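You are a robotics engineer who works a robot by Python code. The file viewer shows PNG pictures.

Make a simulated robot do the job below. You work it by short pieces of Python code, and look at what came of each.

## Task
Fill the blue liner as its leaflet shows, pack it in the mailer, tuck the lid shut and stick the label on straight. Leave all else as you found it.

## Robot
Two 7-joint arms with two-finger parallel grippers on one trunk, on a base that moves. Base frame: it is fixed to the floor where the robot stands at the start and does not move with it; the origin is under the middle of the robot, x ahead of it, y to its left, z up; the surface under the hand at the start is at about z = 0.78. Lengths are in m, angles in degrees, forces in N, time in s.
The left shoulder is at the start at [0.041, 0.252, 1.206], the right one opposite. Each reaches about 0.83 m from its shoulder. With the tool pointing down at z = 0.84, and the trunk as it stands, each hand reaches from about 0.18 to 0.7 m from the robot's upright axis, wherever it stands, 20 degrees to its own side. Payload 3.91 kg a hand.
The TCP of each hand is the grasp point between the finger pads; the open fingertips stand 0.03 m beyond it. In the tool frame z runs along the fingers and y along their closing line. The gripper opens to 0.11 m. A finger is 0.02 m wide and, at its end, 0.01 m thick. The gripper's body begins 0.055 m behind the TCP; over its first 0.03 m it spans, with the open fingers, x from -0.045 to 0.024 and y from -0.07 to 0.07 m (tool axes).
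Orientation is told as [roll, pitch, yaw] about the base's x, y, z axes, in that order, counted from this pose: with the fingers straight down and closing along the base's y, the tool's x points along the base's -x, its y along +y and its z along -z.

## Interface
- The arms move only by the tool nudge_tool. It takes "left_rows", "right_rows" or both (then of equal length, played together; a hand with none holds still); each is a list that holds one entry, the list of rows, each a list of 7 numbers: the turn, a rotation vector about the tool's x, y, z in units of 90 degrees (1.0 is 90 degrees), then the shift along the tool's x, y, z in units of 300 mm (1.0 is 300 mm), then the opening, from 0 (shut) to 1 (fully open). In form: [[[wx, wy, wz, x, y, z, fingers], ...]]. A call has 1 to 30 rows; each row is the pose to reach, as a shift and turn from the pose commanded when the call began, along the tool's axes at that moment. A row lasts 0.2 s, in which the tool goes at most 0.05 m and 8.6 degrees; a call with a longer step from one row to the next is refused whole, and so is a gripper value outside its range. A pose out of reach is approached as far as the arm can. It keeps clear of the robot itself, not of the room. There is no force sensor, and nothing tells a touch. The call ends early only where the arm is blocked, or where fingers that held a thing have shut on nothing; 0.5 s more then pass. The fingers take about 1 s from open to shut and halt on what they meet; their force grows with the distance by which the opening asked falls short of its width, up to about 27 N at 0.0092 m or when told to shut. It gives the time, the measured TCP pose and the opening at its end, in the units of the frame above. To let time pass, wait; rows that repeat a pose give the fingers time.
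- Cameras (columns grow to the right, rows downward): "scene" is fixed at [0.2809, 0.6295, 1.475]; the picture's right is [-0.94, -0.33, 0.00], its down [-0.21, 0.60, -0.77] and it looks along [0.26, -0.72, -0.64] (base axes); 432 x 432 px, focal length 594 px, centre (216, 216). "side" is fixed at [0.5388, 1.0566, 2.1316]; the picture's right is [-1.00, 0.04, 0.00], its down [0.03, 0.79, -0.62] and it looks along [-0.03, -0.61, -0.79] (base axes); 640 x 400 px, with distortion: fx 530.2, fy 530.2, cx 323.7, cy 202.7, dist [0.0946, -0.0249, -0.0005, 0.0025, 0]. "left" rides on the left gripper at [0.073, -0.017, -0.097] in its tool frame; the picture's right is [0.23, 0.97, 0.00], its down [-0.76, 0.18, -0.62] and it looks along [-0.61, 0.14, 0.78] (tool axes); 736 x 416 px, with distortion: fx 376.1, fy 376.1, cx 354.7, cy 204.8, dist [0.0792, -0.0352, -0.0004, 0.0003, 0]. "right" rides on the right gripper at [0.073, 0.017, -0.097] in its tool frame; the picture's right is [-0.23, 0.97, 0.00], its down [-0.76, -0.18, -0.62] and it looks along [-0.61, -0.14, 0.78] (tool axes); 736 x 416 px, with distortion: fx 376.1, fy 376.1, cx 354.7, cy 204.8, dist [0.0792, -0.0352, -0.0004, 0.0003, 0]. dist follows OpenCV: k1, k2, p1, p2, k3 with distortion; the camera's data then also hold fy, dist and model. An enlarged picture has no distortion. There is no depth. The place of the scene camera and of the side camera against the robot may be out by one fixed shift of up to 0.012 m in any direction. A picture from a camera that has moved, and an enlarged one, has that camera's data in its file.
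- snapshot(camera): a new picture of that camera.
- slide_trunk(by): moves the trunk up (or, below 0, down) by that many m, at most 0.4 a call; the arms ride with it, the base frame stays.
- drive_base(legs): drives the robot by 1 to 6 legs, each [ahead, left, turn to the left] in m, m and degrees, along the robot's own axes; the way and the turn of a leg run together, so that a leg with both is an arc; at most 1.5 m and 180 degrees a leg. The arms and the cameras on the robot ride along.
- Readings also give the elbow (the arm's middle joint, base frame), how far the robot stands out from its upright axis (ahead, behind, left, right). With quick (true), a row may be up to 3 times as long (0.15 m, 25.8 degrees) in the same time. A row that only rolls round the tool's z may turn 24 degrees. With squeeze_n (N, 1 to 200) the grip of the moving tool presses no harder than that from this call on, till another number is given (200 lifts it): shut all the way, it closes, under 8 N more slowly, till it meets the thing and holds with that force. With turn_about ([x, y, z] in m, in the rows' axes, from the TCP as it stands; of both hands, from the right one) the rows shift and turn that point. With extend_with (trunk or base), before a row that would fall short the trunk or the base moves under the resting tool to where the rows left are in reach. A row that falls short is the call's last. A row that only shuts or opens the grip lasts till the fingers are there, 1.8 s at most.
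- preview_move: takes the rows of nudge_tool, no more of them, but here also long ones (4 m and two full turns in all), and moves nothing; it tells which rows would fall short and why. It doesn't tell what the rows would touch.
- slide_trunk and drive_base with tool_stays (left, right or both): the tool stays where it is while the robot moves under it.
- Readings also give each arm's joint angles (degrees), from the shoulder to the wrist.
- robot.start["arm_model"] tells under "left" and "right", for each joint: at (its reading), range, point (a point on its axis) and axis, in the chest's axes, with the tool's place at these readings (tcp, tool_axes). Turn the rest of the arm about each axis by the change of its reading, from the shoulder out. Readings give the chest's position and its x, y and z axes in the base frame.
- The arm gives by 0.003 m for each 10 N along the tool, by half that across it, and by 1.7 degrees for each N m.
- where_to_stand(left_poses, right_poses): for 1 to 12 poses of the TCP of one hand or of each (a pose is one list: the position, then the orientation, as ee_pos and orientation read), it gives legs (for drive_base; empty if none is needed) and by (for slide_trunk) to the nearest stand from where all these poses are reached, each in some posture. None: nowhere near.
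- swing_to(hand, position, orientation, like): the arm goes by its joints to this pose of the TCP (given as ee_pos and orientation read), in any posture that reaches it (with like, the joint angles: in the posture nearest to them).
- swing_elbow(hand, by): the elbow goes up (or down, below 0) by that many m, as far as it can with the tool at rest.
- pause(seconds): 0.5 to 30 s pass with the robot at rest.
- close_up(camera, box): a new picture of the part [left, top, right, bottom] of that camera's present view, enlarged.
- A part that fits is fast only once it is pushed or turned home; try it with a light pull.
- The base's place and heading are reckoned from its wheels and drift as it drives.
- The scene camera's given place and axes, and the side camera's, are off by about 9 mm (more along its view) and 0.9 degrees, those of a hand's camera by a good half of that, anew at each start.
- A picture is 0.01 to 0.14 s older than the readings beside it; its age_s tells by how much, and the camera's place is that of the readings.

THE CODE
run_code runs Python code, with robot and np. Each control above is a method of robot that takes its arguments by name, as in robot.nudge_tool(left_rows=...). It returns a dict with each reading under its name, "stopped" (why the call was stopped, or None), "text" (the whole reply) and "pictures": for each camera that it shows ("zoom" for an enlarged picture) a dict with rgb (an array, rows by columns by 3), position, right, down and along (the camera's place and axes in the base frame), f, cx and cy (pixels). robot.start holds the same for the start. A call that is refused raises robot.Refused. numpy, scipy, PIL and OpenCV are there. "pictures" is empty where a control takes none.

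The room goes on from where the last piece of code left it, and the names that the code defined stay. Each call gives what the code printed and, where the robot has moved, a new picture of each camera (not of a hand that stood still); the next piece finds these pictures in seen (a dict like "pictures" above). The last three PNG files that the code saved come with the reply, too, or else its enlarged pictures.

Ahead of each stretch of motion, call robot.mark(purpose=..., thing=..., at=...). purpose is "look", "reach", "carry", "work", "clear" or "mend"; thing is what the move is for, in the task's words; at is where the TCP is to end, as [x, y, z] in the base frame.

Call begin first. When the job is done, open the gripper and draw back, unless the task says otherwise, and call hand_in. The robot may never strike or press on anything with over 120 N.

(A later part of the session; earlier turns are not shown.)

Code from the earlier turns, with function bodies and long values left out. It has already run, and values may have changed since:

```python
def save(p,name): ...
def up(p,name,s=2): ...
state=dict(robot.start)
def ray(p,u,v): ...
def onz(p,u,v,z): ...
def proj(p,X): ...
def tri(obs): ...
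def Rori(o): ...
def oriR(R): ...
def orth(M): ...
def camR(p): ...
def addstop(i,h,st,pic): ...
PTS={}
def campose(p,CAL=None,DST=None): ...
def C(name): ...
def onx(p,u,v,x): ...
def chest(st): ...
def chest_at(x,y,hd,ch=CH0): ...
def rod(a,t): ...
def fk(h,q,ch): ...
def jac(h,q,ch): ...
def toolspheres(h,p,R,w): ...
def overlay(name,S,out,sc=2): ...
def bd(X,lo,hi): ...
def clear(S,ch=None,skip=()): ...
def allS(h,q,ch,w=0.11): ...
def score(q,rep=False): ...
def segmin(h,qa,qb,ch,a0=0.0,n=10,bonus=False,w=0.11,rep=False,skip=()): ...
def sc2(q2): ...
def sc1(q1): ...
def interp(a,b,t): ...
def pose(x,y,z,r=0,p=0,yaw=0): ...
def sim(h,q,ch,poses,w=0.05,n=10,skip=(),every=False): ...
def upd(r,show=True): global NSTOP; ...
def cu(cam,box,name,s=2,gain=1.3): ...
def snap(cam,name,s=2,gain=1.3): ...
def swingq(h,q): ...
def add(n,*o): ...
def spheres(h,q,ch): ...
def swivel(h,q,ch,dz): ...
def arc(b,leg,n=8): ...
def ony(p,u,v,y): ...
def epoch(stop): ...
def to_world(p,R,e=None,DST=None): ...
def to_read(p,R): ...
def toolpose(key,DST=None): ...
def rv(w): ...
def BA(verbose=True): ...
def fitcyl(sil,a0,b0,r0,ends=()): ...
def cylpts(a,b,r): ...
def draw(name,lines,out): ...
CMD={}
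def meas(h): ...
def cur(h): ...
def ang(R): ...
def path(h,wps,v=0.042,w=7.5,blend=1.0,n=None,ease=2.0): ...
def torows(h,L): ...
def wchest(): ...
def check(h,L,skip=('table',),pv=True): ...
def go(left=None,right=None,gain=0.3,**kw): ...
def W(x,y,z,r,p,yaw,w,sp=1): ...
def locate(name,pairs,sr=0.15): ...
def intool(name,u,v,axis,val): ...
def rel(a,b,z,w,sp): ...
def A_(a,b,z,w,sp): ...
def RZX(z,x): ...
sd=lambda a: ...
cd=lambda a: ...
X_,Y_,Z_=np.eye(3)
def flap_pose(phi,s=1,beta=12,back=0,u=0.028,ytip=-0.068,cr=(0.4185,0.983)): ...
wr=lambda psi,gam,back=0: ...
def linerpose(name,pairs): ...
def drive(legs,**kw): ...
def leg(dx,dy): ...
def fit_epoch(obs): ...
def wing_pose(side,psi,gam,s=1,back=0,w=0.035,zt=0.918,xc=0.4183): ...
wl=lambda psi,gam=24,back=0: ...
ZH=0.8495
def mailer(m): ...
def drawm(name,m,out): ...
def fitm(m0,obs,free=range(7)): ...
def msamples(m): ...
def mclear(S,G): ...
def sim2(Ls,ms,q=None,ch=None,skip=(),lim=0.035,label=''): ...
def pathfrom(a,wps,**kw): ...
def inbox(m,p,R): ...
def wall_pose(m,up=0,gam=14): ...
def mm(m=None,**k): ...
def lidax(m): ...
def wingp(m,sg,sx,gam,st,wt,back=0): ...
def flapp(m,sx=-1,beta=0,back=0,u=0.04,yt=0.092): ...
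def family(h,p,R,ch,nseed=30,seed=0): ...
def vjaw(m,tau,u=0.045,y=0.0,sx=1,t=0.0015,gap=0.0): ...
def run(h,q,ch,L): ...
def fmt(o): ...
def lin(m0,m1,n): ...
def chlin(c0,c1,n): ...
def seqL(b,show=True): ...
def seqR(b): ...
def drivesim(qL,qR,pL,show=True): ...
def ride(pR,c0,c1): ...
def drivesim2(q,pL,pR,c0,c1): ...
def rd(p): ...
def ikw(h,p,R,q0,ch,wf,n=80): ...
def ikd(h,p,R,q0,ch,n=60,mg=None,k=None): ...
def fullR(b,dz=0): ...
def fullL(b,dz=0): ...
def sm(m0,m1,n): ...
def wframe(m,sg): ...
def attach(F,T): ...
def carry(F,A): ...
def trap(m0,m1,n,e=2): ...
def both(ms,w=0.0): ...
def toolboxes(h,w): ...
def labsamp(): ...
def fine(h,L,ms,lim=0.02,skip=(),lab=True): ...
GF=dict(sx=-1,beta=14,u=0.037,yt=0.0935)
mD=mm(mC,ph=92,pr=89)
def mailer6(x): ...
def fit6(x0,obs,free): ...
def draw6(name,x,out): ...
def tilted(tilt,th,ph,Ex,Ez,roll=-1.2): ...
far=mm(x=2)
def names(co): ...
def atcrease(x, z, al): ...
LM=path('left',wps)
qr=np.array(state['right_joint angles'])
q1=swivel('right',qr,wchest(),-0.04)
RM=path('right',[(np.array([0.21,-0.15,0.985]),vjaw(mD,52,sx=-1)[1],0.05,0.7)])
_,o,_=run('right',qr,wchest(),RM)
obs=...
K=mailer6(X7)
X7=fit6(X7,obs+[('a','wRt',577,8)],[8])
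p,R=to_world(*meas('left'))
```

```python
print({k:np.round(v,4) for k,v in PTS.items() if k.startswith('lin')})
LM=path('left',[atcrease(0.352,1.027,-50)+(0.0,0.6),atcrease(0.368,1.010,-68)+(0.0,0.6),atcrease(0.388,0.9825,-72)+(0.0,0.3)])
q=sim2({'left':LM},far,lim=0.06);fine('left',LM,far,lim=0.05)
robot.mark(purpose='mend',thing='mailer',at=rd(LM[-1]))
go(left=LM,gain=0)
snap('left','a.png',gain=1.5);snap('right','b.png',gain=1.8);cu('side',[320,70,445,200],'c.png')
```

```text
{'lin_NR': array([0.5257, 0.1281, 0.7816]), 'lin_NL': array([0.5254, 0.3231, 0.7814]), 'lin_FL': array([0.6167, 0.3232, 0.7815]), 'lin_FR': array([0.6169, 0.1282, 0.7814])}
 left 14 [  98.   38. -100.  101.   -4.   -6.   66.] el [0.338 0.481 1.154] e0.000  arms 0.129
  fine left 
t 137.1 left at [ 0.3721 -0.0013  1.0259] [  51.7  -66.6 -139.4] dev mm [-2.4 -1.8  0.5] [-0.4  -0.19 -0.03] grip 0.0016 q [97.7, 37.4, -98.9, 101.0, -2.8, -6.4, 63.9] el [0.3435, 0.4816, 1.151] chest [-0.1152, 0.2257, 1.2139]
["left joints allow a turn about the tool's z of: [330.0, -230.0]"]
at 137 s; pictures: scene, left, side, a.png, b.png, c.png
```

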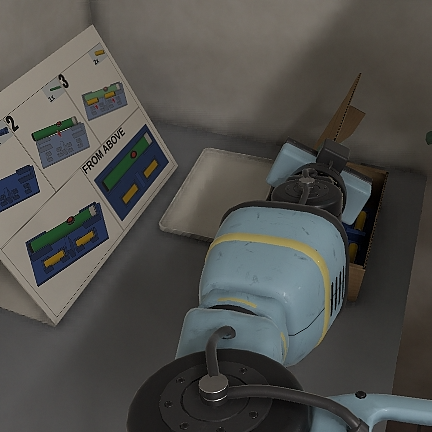

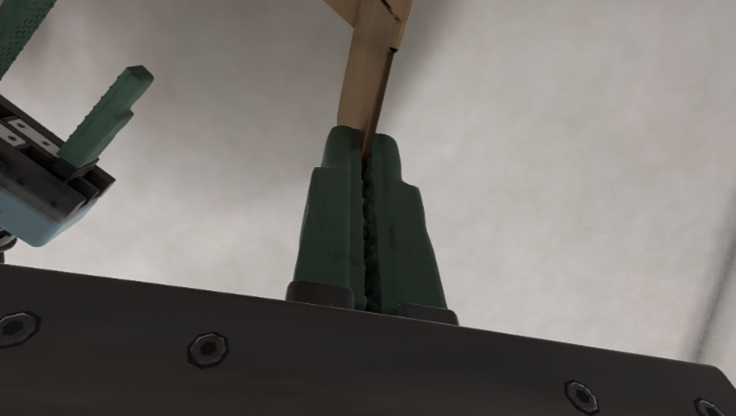

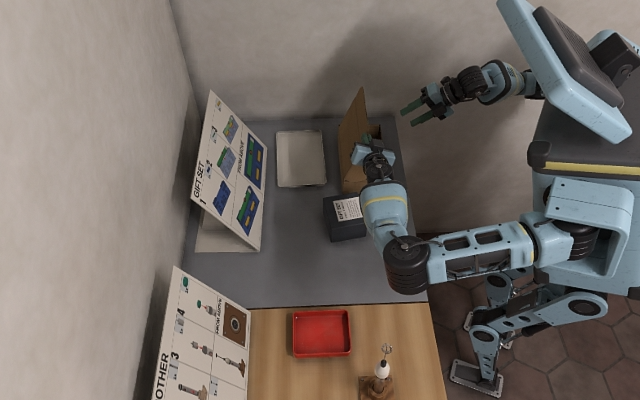

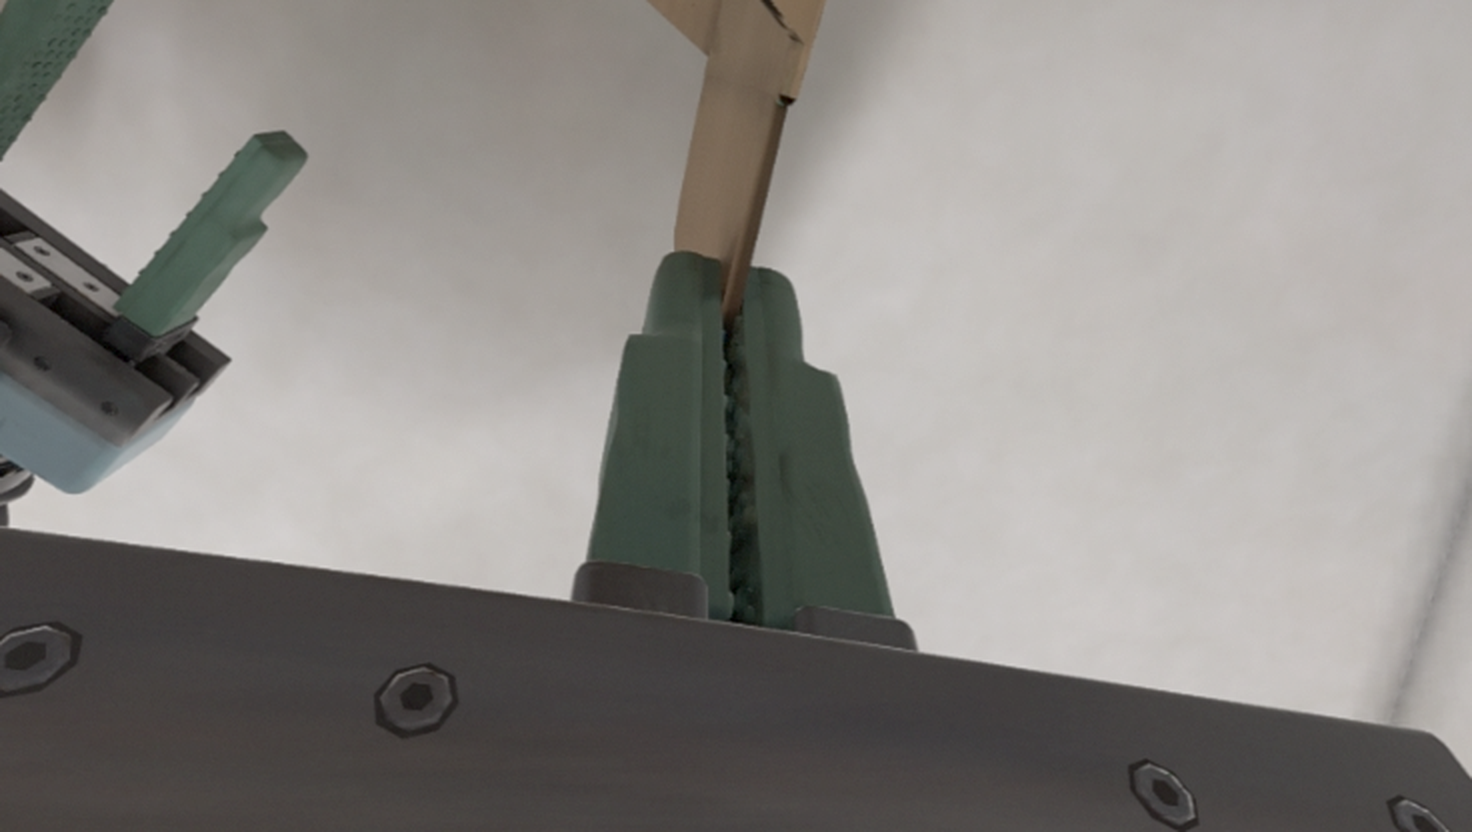

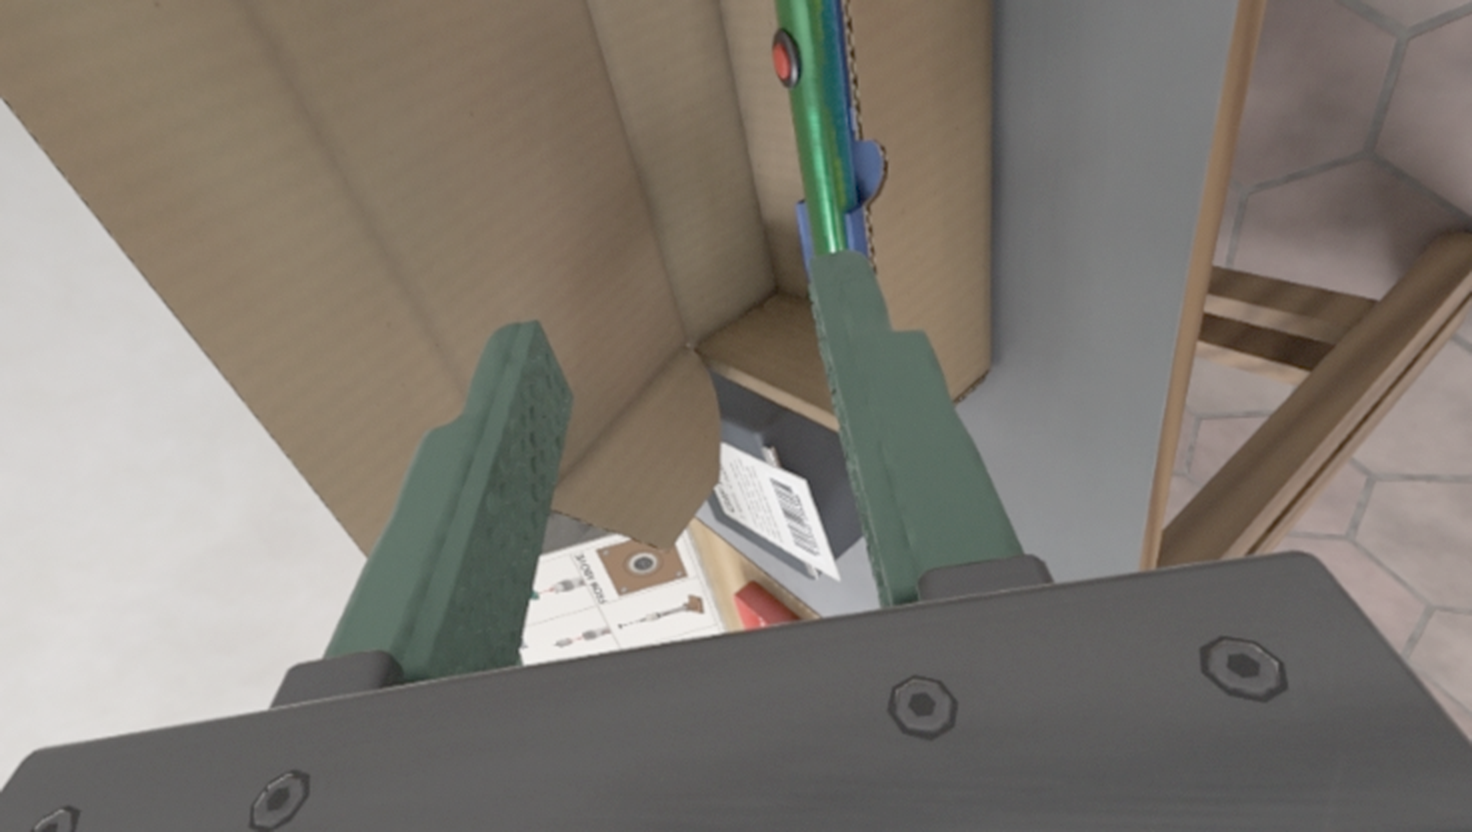

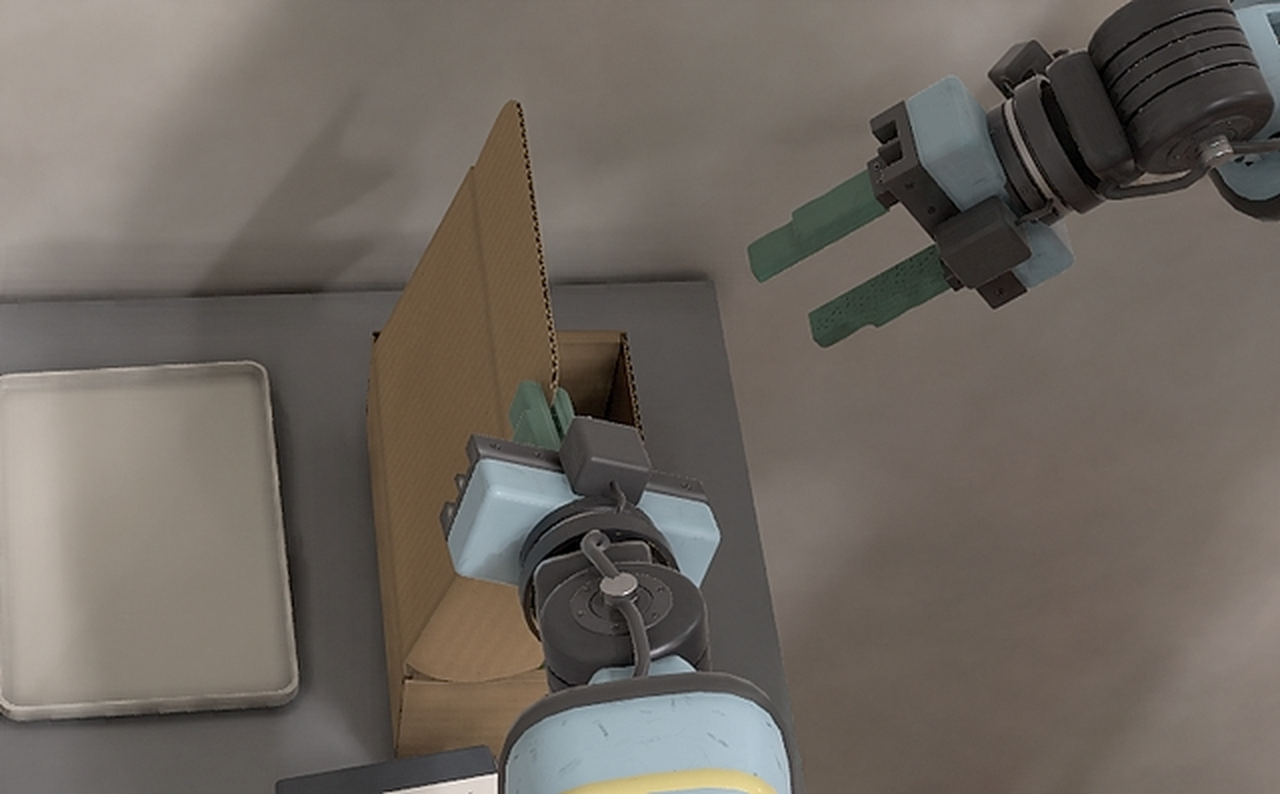

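```python
cu('scene',[290,60,432,310],'e.png',gain=1.8)
obs=[('c','BLb',395,757),('c','BLt',403,683),('c','BRt',374,332),('c','FRt',627,332),('c','cR',473,167),('a','cL',788,100),('b','FLb',990,372),('b','hL',691,347),('b','wLt',668,549),('b','wLc',714,490)]
X7=fit6([0.43,-0.12,0.853,0,-2,0,72,49,49,0],obs,[0,1,2,3,4,5,6,7]);K=mailer6(X7)
for k in('FLb','FRb','BLb','BRb','cL','cR'):print(k,K[k])
draw6('e',X7,'b2.png');draw6('c',X7,'c2.png')
```

```text
[-0. 13.  1.  0. -1.  1. -0. -0.  2. -2.  0.  0.  1.  0. -5. -5. -2. 11.  2. -2.] 
 [ 0.4342 -0.1186  0.8579  0.2673 -2.2284  0.1477 71.1677 44.2056 49.      0.    ]
FLb [0.2974 0.0072 0.7826]
FRb [ 0.2981 -0.2444  0.7815]
BLb [0.4379 0.0075 0.7881]
BRb [ 0.4386 -0.2441  0.787 ]
cL [ 0.3854 -0.0033  0.9844]
cR [ 0.386  -0.2353  0.9834]
at 137 s; pictures: e.png, b2.png, c2.png
```

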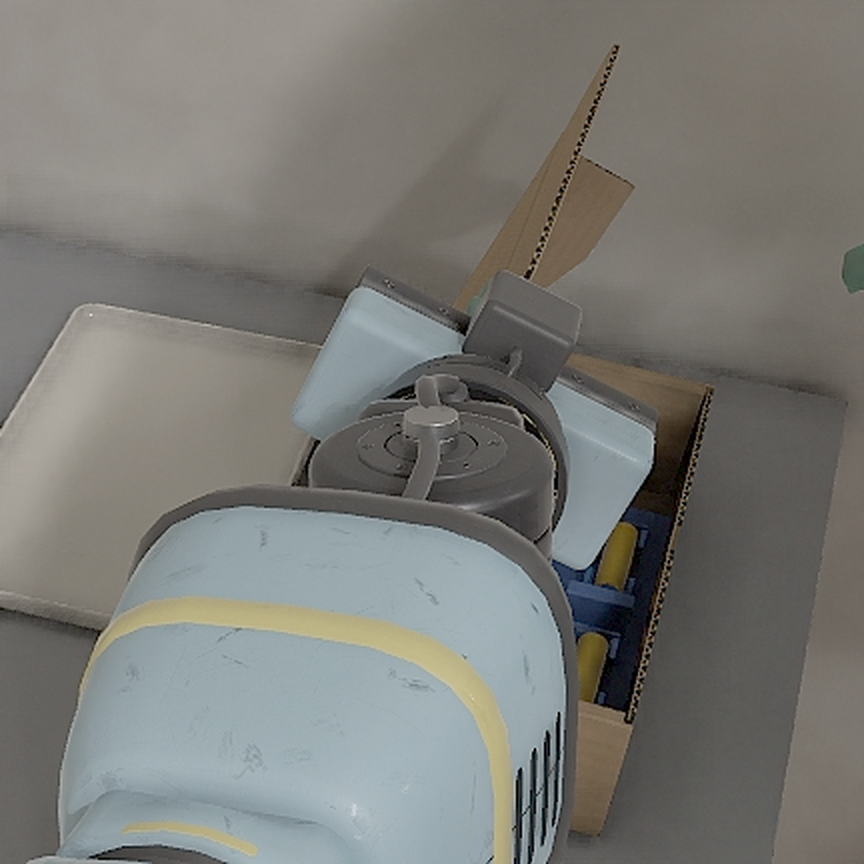

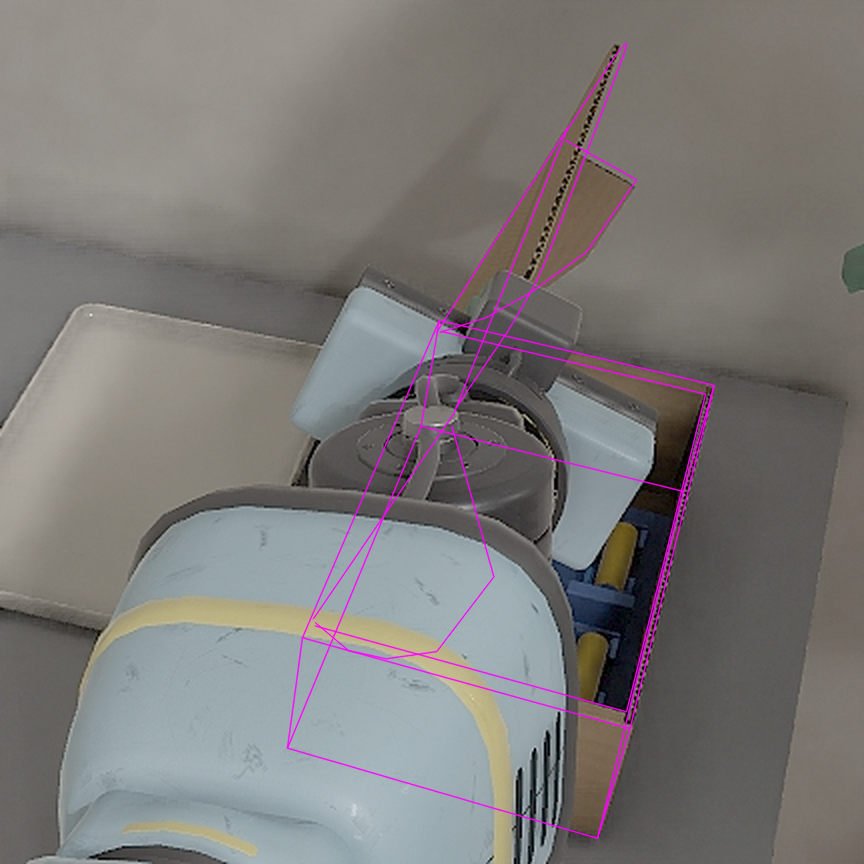

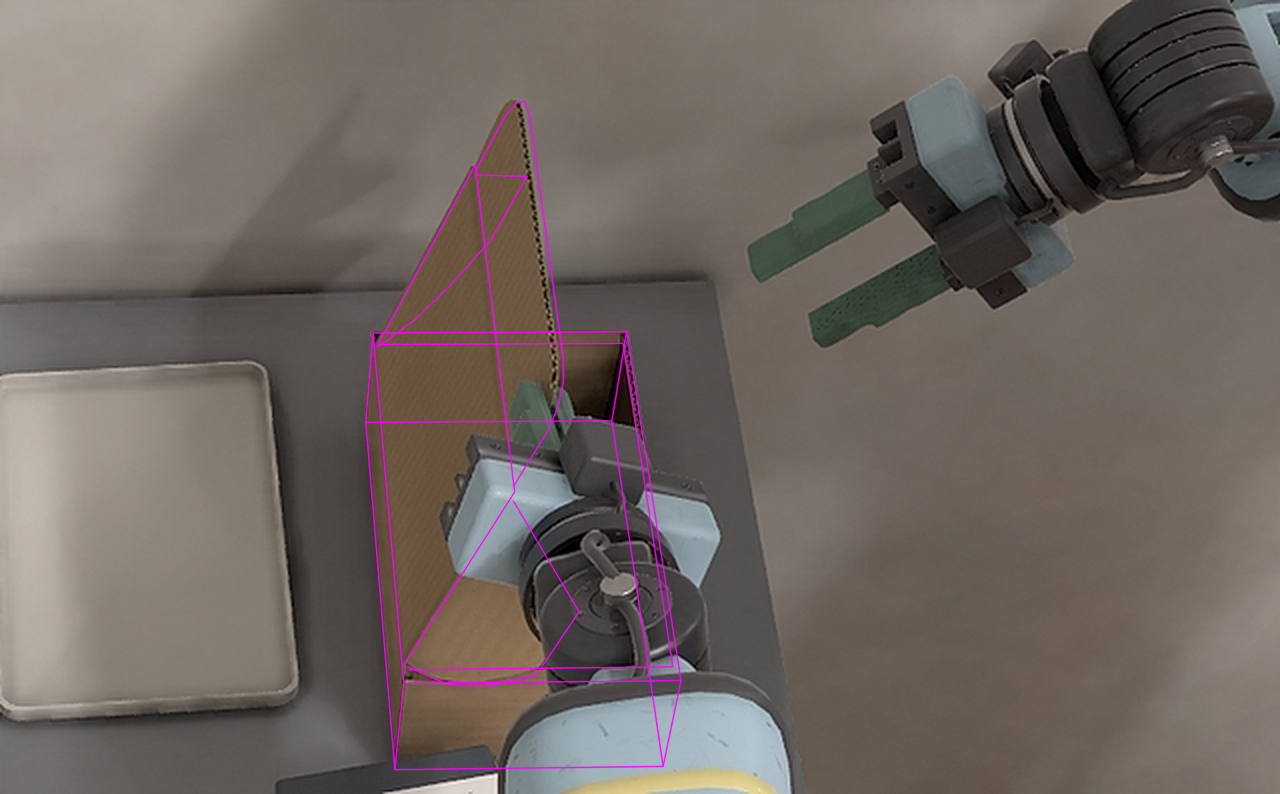

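```python
def vj(m,u=0.046,d=0.055,y=0.0,sx=1,gap=0.0,sq=0.0,t=0.0015):
    s,n=lidax(m);uh=cd(m[6])*s+sd(m[6])*n;no=sd(m[6])*s-cd(m[6])*n
    Cc=np.array([0,y,ZH])+0.135*s;A=Cc+u*uh+(t+gap)*no;Bq=Cc-d*s-(t+gap)*n;w=np.linalg.norm(Bq-A);c=(Bq-A)/w;z=np.array([c[2],0,-c[0]])
    return inbox(m,(A+Bq)/2-0.03*z,RZX(z,sx*Y_))+(w-sq,)
mA=np.array([0.4365,-0.119,0.15,73,48,49,0.]);mB=mm(mA,x=0.425,th=70,pl=92,pr=92);mC=mm(mB,x=0.409,y=-0.122,th=40)
GL=dict(sg=1,sx=1,gam=12,st=0.088,wt=0.041);GR=dict(sg=-1,sx=-1,gam=5,st=0.093,wt=0.042)
pl_,Rl_=cur('left');pl_=pl_-[0,0,0.006]
LW=pathfrom((pl_,Rl_,0.025),[(pl_-0.045*Rl_[:,2],Rl_,0.025),wingp(mA,**{**GL,'wt':0.095})+(0.025,),wingp(mA,**GL)+(0.02,0.7)])
qs={h:np.array(state[h+'_joint angles']) for h in('left','right')}
for dz in(0,-0.04):
    print('== swivel',dz)
    q=dict(qs)
    if dz:q['right']=swivel('right',q['right'],wchest(),dz)
    RW=path('right',[wingp(mA,**{**GR,'wt':0.085,'back':0.02})+(0.025,),wingp(mA,**GR)+(0.02,0.7)])
    q=sim2({'left':LW,'right':RW},mA,q=q,lim=0.04)
    ms=trap(mA,mB,8)+trap(mB,mC,7)
    q=sim2({'left':[wingp(m,**GL)+(0.003,) for m in ms],'right':[wingp(m,**GR)+(0.003,) for m in ms]},ms,q=q,skip=('wingL','wingR'),lim=0.04)
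    p,R=wingp(mC,**GL)
    q=sim2({'left':pathfrom((p,R,0.018),[(p-0.036*R[:,2],R,0.018,0.8),flapp(mC,back=0.05,**GF)+(0.022,),flapp(mC,**GF)+(0.022,0.7)])},mC,q=q,lim=0.02)
    p,R=wingp(mC,**GR);mV=mm(mC,th=25,ph=40);mH=mm(mC,th=36,ph=92);mT=mm(mC,th=30,ph=107)
    for sx in(1,-1):
        v=vj(mV,sx=sx);print('v',sx,v[0],oriR(v[1]),v[2])
        ms=[mC]*4+trap(mC,mV,9)
        q2_=sim2({'left':[flapp(m,**GF)+(0.003,) for m in ms],'right':pathfrom((p,R,0.018),[(p-0.115*R[:,2],R,0.04),(v[0]+[-0.02,-0.02,0.05],interp((p,R),v,0.85)[1],v[2]),v])},ms,q=q,lim=0.04)
        ms=trap(mV,mH,9)
        q2_=sim2({'left':[flapp(m,**GF)+(0.003,) for m in ms],'right':[vj(m,sx=sx) for m in ms]},ms,q=q2_,lim=0.04,skip=('flap','lid'))
```

```text
== swivel 0
 left 16 [ 114.   13. -112.   93.   66.  -70.   72.] el [0.328 0.339 1.228] e0.000 lid 0.033@0 flap -0.001@0 wingL 0.005@15 arms 0.159
 right 22 [  88.   27.  -63.   61. -111.   75.  -40.] el [-0.006 -0.255  1.115] e0.000 wall 0.002@9 lid 0.034@21 flap 0.025@21 wingR 0.005@21 arms 0.159
 left 15 [ 101.  -14. -125.   82.   40. -100.  139.] el [0.246 0.213 1.148] e0.000 torso 0.021@14 lid 0.032@0 flap 0.019@14 walls 0.021@14 arms 0.078
 right 15 [  55.   48.  -52.  100. -143.   37.   26.] el [-0.173 -0.286  1.024] e0.000 wall 0.016@11 lid 0.032@0 flap 0.018@7 walls 0.024@14 arms 0.078
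 left 20 [ 109.   22. -132.  113.  -43.  -49.   82.] el [0.342 0.398 1.191] e0.000 torso 0.019@2 lid 0.019@7 flap 0.006@19 wingL 0.004@0 arms 0.078
v 1 [ 0.2931 -0.1223  0.9202] [ -6.8378   0.     -89.85  ] 0.09598438585479938
 left 13 [  86.   21. -125.  101.  -65.  -59.   30.] el [0.313 0.401 1.071] e0.000 label 0.036@18 lid 0.029@13 flap -0.003@3 wingL 0.031@13 walls 0.034@18 arms 0.082
 right 19 [  92.   21.  -81.   73. -102.   95.  -65.] el [ 0.026 -0.228  1.123] e0.000 wall -0.018@6 lid 0.001@18 flap 0.002@18 wingR 0.005@0 walls 0.029@0 arms 0.082
 left 9 [  86.   21. -126.   89.  -82.  -60.    8.] el [0.311 0.399 1.067] e0.000 table 0.023@8 label 0.017@8 wingL 0.004@8 walls 0.026@5 arms 0.081
 right 9 [  92.   25.  -81.   82. -108.   86.  -61.] el [ 0.008 -0.246  1.122] e0.000  arms 0.081
v -1 [ 0.2931 -0.1223  0.9202] [ 6.8378  0.     90.15  ] 0.09598438585479938
 left 13 [  86.   21. -125.  101.  -65.  -59.   30.] el [0.313 0.401 1.071] e0.000 label 0.036@18 lid 0.029@13 flap -0.003@3 wingL 0.031@13 walls 0.034@18 arms 0.082
 right 19 [  81.   17.  -61.   73. -119.  106.  111.] el [ 0.021 -0.206  1.071] e0.000 wall -0.008@3 lid 0.001@18 flap -0.006@6 wingR 0.005@0 walls 0.029@0 arms 0.082
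 left 9 [  86.   21. -126.   89.  -82.  -60.    8.] el [0.311 0.399 1.067] e0.000 table 0.023@8 label 0.017@8 wingL 0.004@8 walls 0.026@5 arms 0.081
 right 9 [  85.   23.  -69.   82. -116.   92.  116.] el [ 0.004 -0.235  1.089] e0.000  arms 0.081
== swivel -0.04
 left 16 [ 114.   13. -112.   93.   66.  -70.   72.] el [0.328 0.339 1.228] e0.000 lid 0.033@0 flap -0.001@0 wingL 0.005@15 arms 0.159
 right 22 [  86.   26.  -56.   61. -116.   78.  -41.] el [-0.005 -0.249  1.102] e0.000 wall 0.009@17 lid 0.034@21 flap 0.025@21 wingR 0.005@21 arms 0.159
 left 15 [ 101.  -14. -125.   82.   40. -100.  139.] el [0.246 0.213 1.148] e0.000 torso 0.021@14 lid 0.032@0 flap 0.019@14 walls 0.021@14 arms 0.078
 right 15 [  49.   44.  -44.  100. -142.   40.   19.] el [-0.176 -0.27   1.002] e0.000 wall 0.030@11 lid 0.032@0 flap 0.018@7 walls 0.024@14 arms 0.078
 left 20 [ 109.   22. -132.  113.  -43.  -49.   82.] el [0.342 0.398 1.191] e0.000 torso 0.019@2 lid 0.019@7 flap 0.006@19 wingL 0.004@0 arms 0.078
v 1 [ 0.2931 -0.1223  0.9202] [ -6.8378   0.     -89.85  ] 0.09598438585479938
 left 13 [  86.   21. -125.  101.  -65.  -59.   30.] el [0.313 0.401 1.071] e0.000 label 0.036@18 lid 0.029@13 flap -0.003@3 wingL 0.031@13 walls 0.034@18 arms 0.082
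 right 19 [  91.   20.  -78.   73. -105.   97.  -65.] el [ 0.025 -0.225  1.115] e0.000 wall -0.009@6 lid 0.001@18 flap 0.002@18 wingR 0.005@0 walls 0.029@0 arms 0.082
 left 9 [  86.   21. -126.   89.  -82.  -60.    8.] el [0.311 0.399 1.067] e0.000 table 0.023@8 label 0.017@8 wingL 0.004@8 walls 0.026@5 arms 0.081
 right 9 [  90.   25.  -78.   82. -109.   87.  -62.] el [ 0.007 -0.244  1.116] e0.000  arms 0.081
v -1 [ 0.2931 -0.1223  0.9202] [ 6.8378  0.     90.15  ] 0.09598438585479938
 left 13 [  86.   21. -125.  101.  -65.  -59.   30.] el [0.313 0.401 1.071] e0.000 label 0.036@18 lid 0.029@13 flap -0.003@3 wingL 0.031@13 walls 0.034@18 arms 0.082
 right 19 [  82.   18.  -63.   73. -117.  105.  112.] el [ 0.021 -0.209  1.077] e0.000 wall 0.005@3 lid 0.001@18 flap -0.006@6 wingR 0.005@0 walls 0.029@0 arms 0.082
 left 9 [  86.   21. -126.   89.  -82.  -60.    8.] el [0.311 0.399 1.067] e0.000 table 0.023@8 label 0.017@8 wingL 0.004@8 walls 0.026@5 arms 0.081
 right 9 [  85.   24.  -70.   82. -115.   92.  117.] el [ 0.004 -0.236  1.092] e0.000  arms 0.081
at 137 s; pictures: none, as the robot has not moved
```

```python
GR=dict(sg=-1,sx=-1,gam=2,st=0.094,wt=0.042)
for dz in(0,-0.05):
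  for back,wt in((0.05,0.042),(0.04,0.06)):
    q=dict(qs)
    if dz:q['right']=swivel('right',q['right'],wchest(),dz)
    RW=path('right',[wingp(mA,**{**GR,'wt':wt,'back':back})+(0.028,)])
    print(dz,back,wt,q['right'].round(0));q=sim2({'right':RW},mA,q=q,lim=0.05);fine('right',RW,mA,lim=0.03)
```

```text
0 0.05 0.042 [  41.   44.  -31.  130. -147.   68.  116.]
 right 20 [  93.   30.  -63.   67. -111.   83.  -36.] el [-0.011 -0.267  1.137] e0.000 wall 0.005@8 lid 0.039@18 flap 0.039@19 wingR 0.029@17 arms 0.148
  fine right wingR 0.0279(f+@17)
0 0.04 0.06 [  41.   44.  -31.  130. -147.   68.  116.]
 right 20 [  91.   32.  -63.   68. -111.   81.  -37.] el [-0.022 -0.273  1.13 ] e0.000 wall 0.004@8 wingR 0.026@17 arms 0.152
  fine right wingR 0.0251(f+@17)
-0.05 0.05 0.042 [  33.   32.  -19.  130. -149.   76.  103.]
 right 20 [  89.   28.  -55.   67. -117.   86.  -38.] el [-0.008 -0.259  1.12 ] e0.000 wall 0.026@10 lid 0.039@18 flap 0.039@19 wingR 0.029@17 arms 0.148
  fine right wingR 0.0279(f+@17)
-0.05 0.04 0.06 [  33.   32.  -19.  130. -149.   76.  103.]
 right 20 [  87.   30.  -55.   68. -117.   85.  -39.] el [-0.019 -0.265  1.113] e0.000 wall 0.024@11 wingR 0.026@17 arms 0.152
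  fine right wingR 0.0251(f+@17)
at 137 s; pictures: none, as the robot has not moved
```

```python
robot.mark(purpose='mend',thing='mailer',at=rd((pl_,Rl_)))
go(left=path('left',[(pl_,Rl_,0.0,0.15)])+[(pl_,Rl_,0.025)],gain=0,squeeze_n=200)
robot.mark(purpose='mend',thing="side wings of the mailer's lid",at=rd(wingp(mA,**GL)))
upd(robot.swing_elbow(hand='right',by=-0.06),False);print(state['right_joint angles'],state['right_elbow'],state['stopped'])
m_=meas('right');print((m_[0]-CMD['right'][0]).round(4))
LW=path('left',[(pl_-0.045*Rl_[:,2],Rl_,0.025),wingp(mA,**{**GL,'wt':0.095})+(0.028,)])
RW=path('right',[wingp(mA,**{**GR,'back':0.05})+(0.028,)])
_,o,_=run('right',np.array(state['right_joint angles']),wchest(),RW);print(fmt(o))
if o['wall']>0.02: go(left=LW,right=RW)
snap('left','a.png',gain=1.5);snap('right','b.png',gain=1.5);cu('side',[320,70,445,200],'c.png')
```

```text
t 138.3 left at [ 0.372  -0.0017  1.0207] [  50.7  -66.3 -138.5] dev mm [-2.5 -2.2  1.3] [ 0.11 -0.12 -0.11] grip 0.0248 q [97.4, 37.2, -99.2, 100.6, -2.8, -6.3, 63.7] el [0.3413, 0.4784, 1.1502] chest [-0.1153, 0.2257, 1.2139]
["left joints allow a turn about the tool's z of: [330.0, -230.0]"]
[32.5, 29.2, -16.5, 129.9, -148.9, 77.1, 100.6] [-0.1917, -0.1861, 0.9286] None
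[ 0.0005  0.0002 -0.0019]
wall 0.030 jl 15
t 143.9 left at [0.3274 0.0612 0.9399] [ 12.3 -24.7 -46. ] dev mm [-2.3 -0.9  0.2] [-0.36 -0.24 -0.25] grip 0.0279 q [112.8, 17.0, -112.5, 105.3, 60.0, -73.5, 80.3] el [0.3352, 0.3596, 1.2218] chest [-0.1161, 0.2262, 1.2144]
t 143.9 right at [ 0.3543 -0.2627  1.0039] [  11.1   14.5 -137.2] dev mm [ 0.6 -0.4 -2.1] [0.08 0.33 0.09] grip 0.0291 q [87.9, 26.8, -53.5, 65.5, -118.0, 87.0, -38.8] el [-0.0055, -0.2576, 1.1171] chest [-0.1161, 0.2262, 1.2144]
["left joints allow a turn about the tool's z of: [270.0, -160.0]", "right joints allow a turn about the tool's z of: [230.0, -130.0]"]
at 144 s; pictures: scene, right, left, side, a.png, b.png, c.png
```

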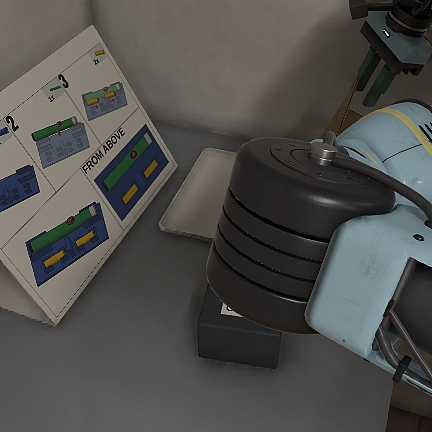

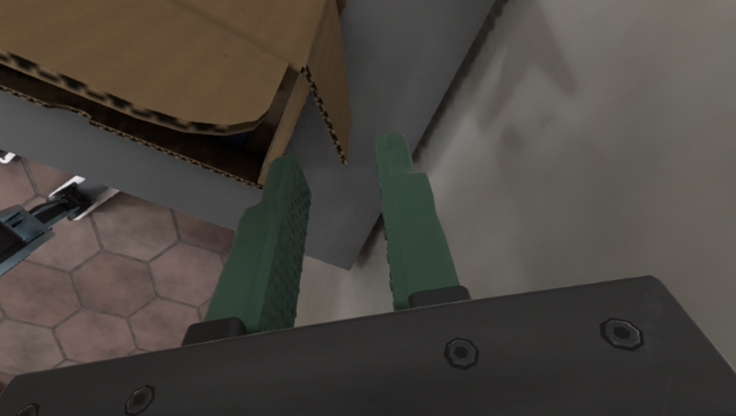

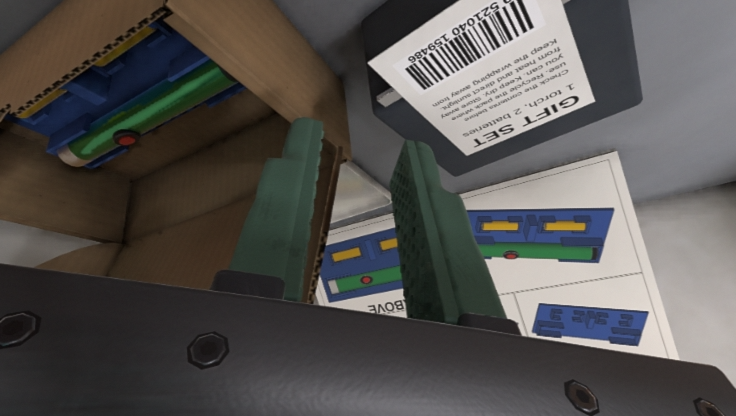

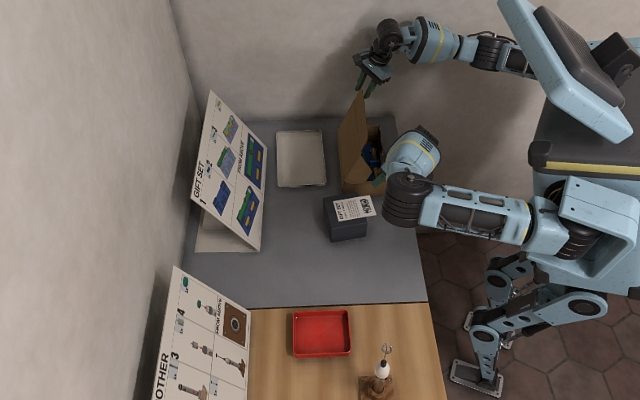

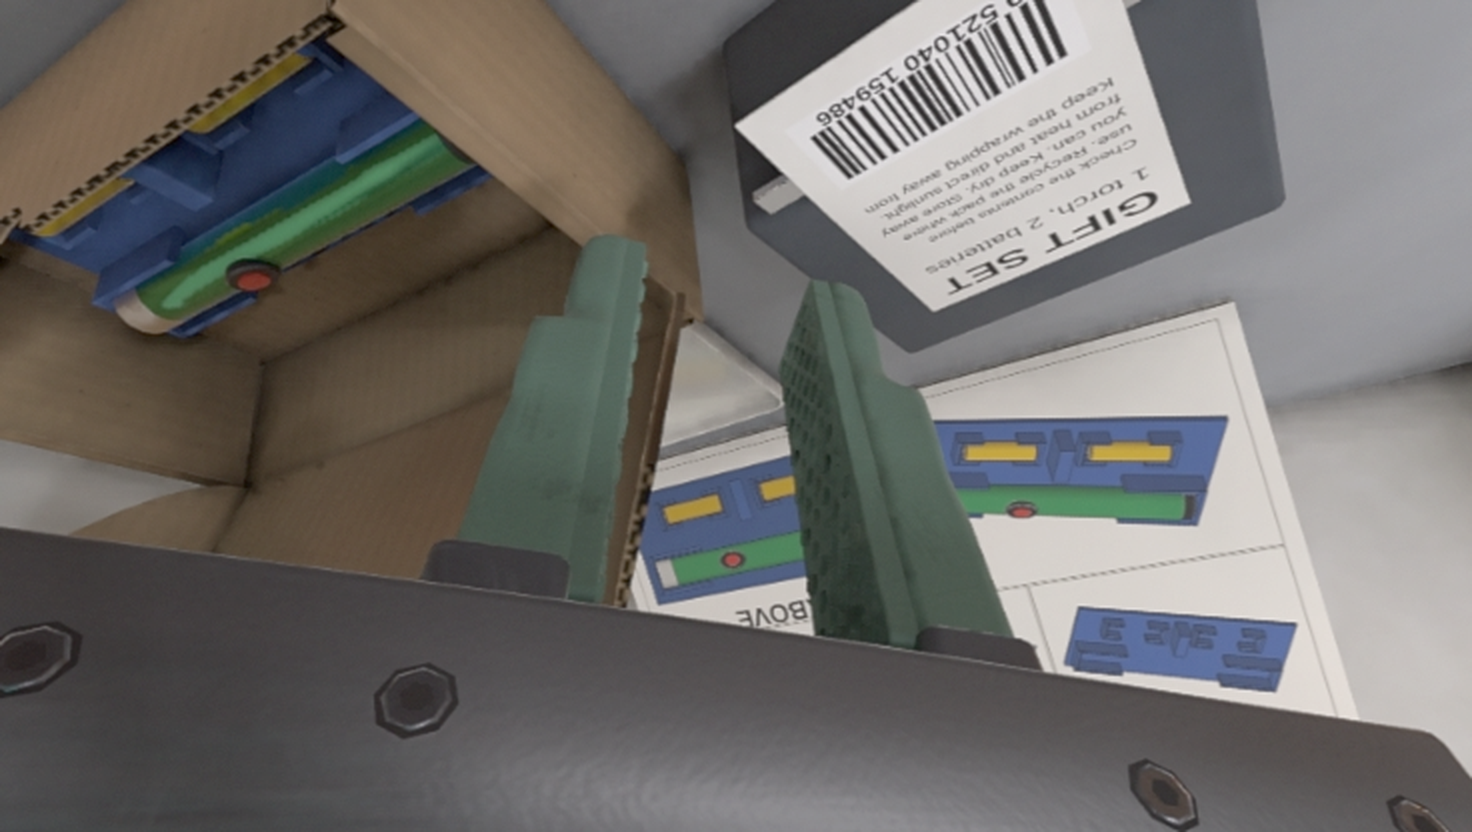

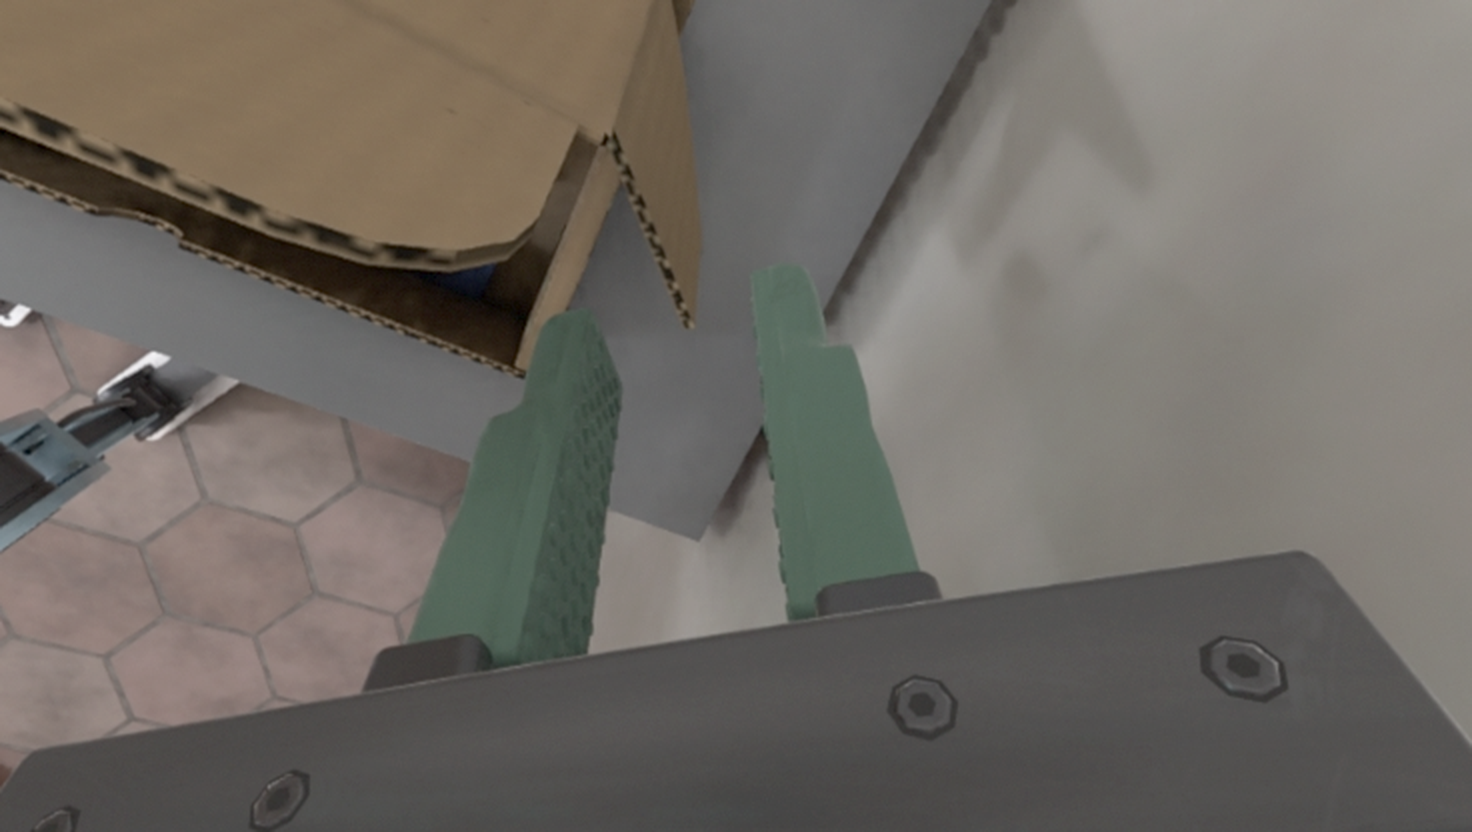

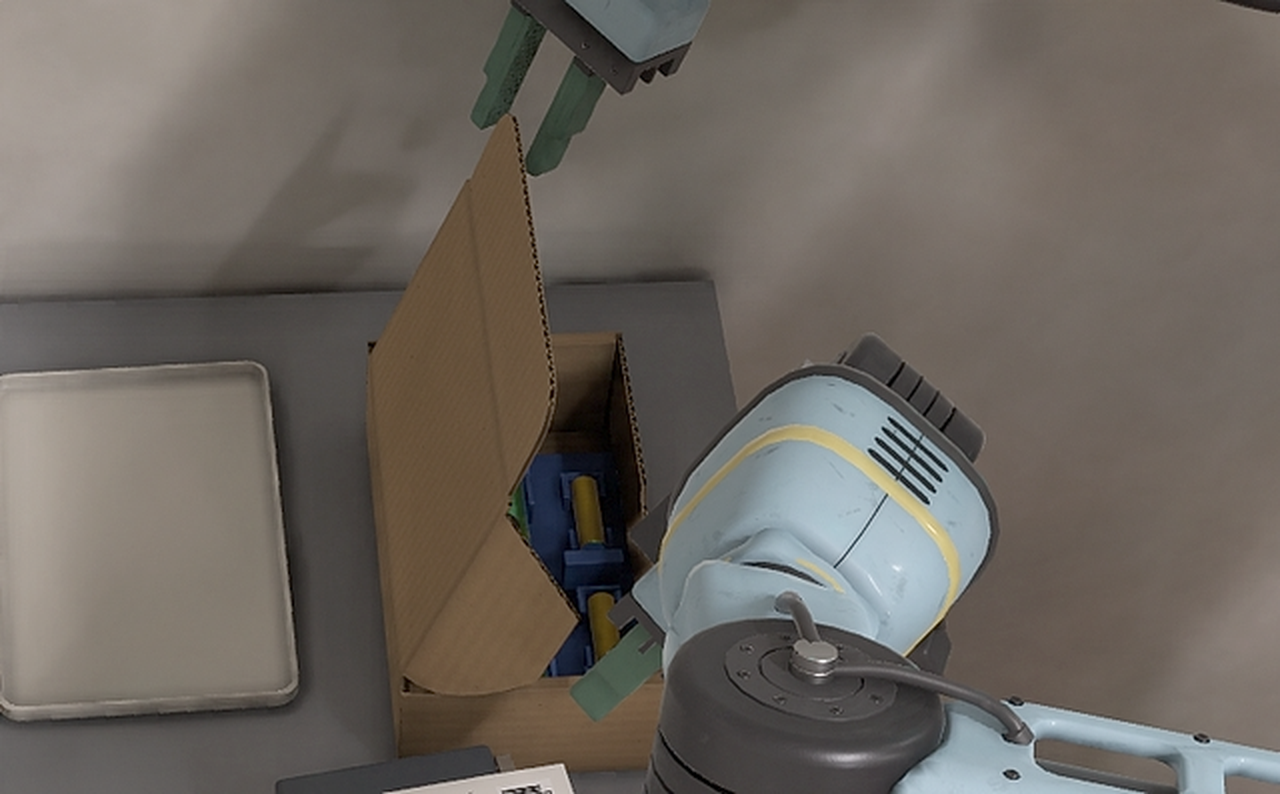

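```python
t_,R_=locate('a',[('lab_NR',735,125),('lab_FR',935,312),('lab_FL',1191,202)])
obs=[('a','FLt',336,8),('a','BLt',703,318),('a','BLb',686,157),('a','hR',245,488),('a','wLt',650,462),('a','wLc',675,345),('b','wRt',691,328),('b','wRr',610,138),('b','fR0',578,126),('c','BRt',368,341),('c','FRt',622,333),('c','BLt',401,693),('c','wLt',579,622),('c','wLr',510,512),('c','cR',468,179),('c','fR3',509,114)]
mf=fitm(mA,obs,range(7))
drawm('a',mf,'a2.png');drawm('b',mf,'b2.png');drawm('c',mf,'c2.png')
```

```text
res px [ 0.2  0.9 -1.  -1.1  0.5 -0.2] shift [ 0.6 -0.1 -0.5] [-0.01  0.06  0.02]
tool [0.3279 0.062  0.9393] [ 12.25 -24.64 -45.94]
res [ -0.  -1.  -1.   2.   0.   6.  12.  -2.  -1.   5.   3. -36.   0.   2.  -6.  -1.   6.   2.  -1.   3.  -1.   1.  -1.   2.   2.  -3.  -1.   2.   0.  -2.   0.
  -1.] 
mailer [ 0.4366 -0.1186  0.469  69.0519 50.1236 49.1373 -4.4112]
at 144 s; pictures: a2.png, b2.png, c2.png
```

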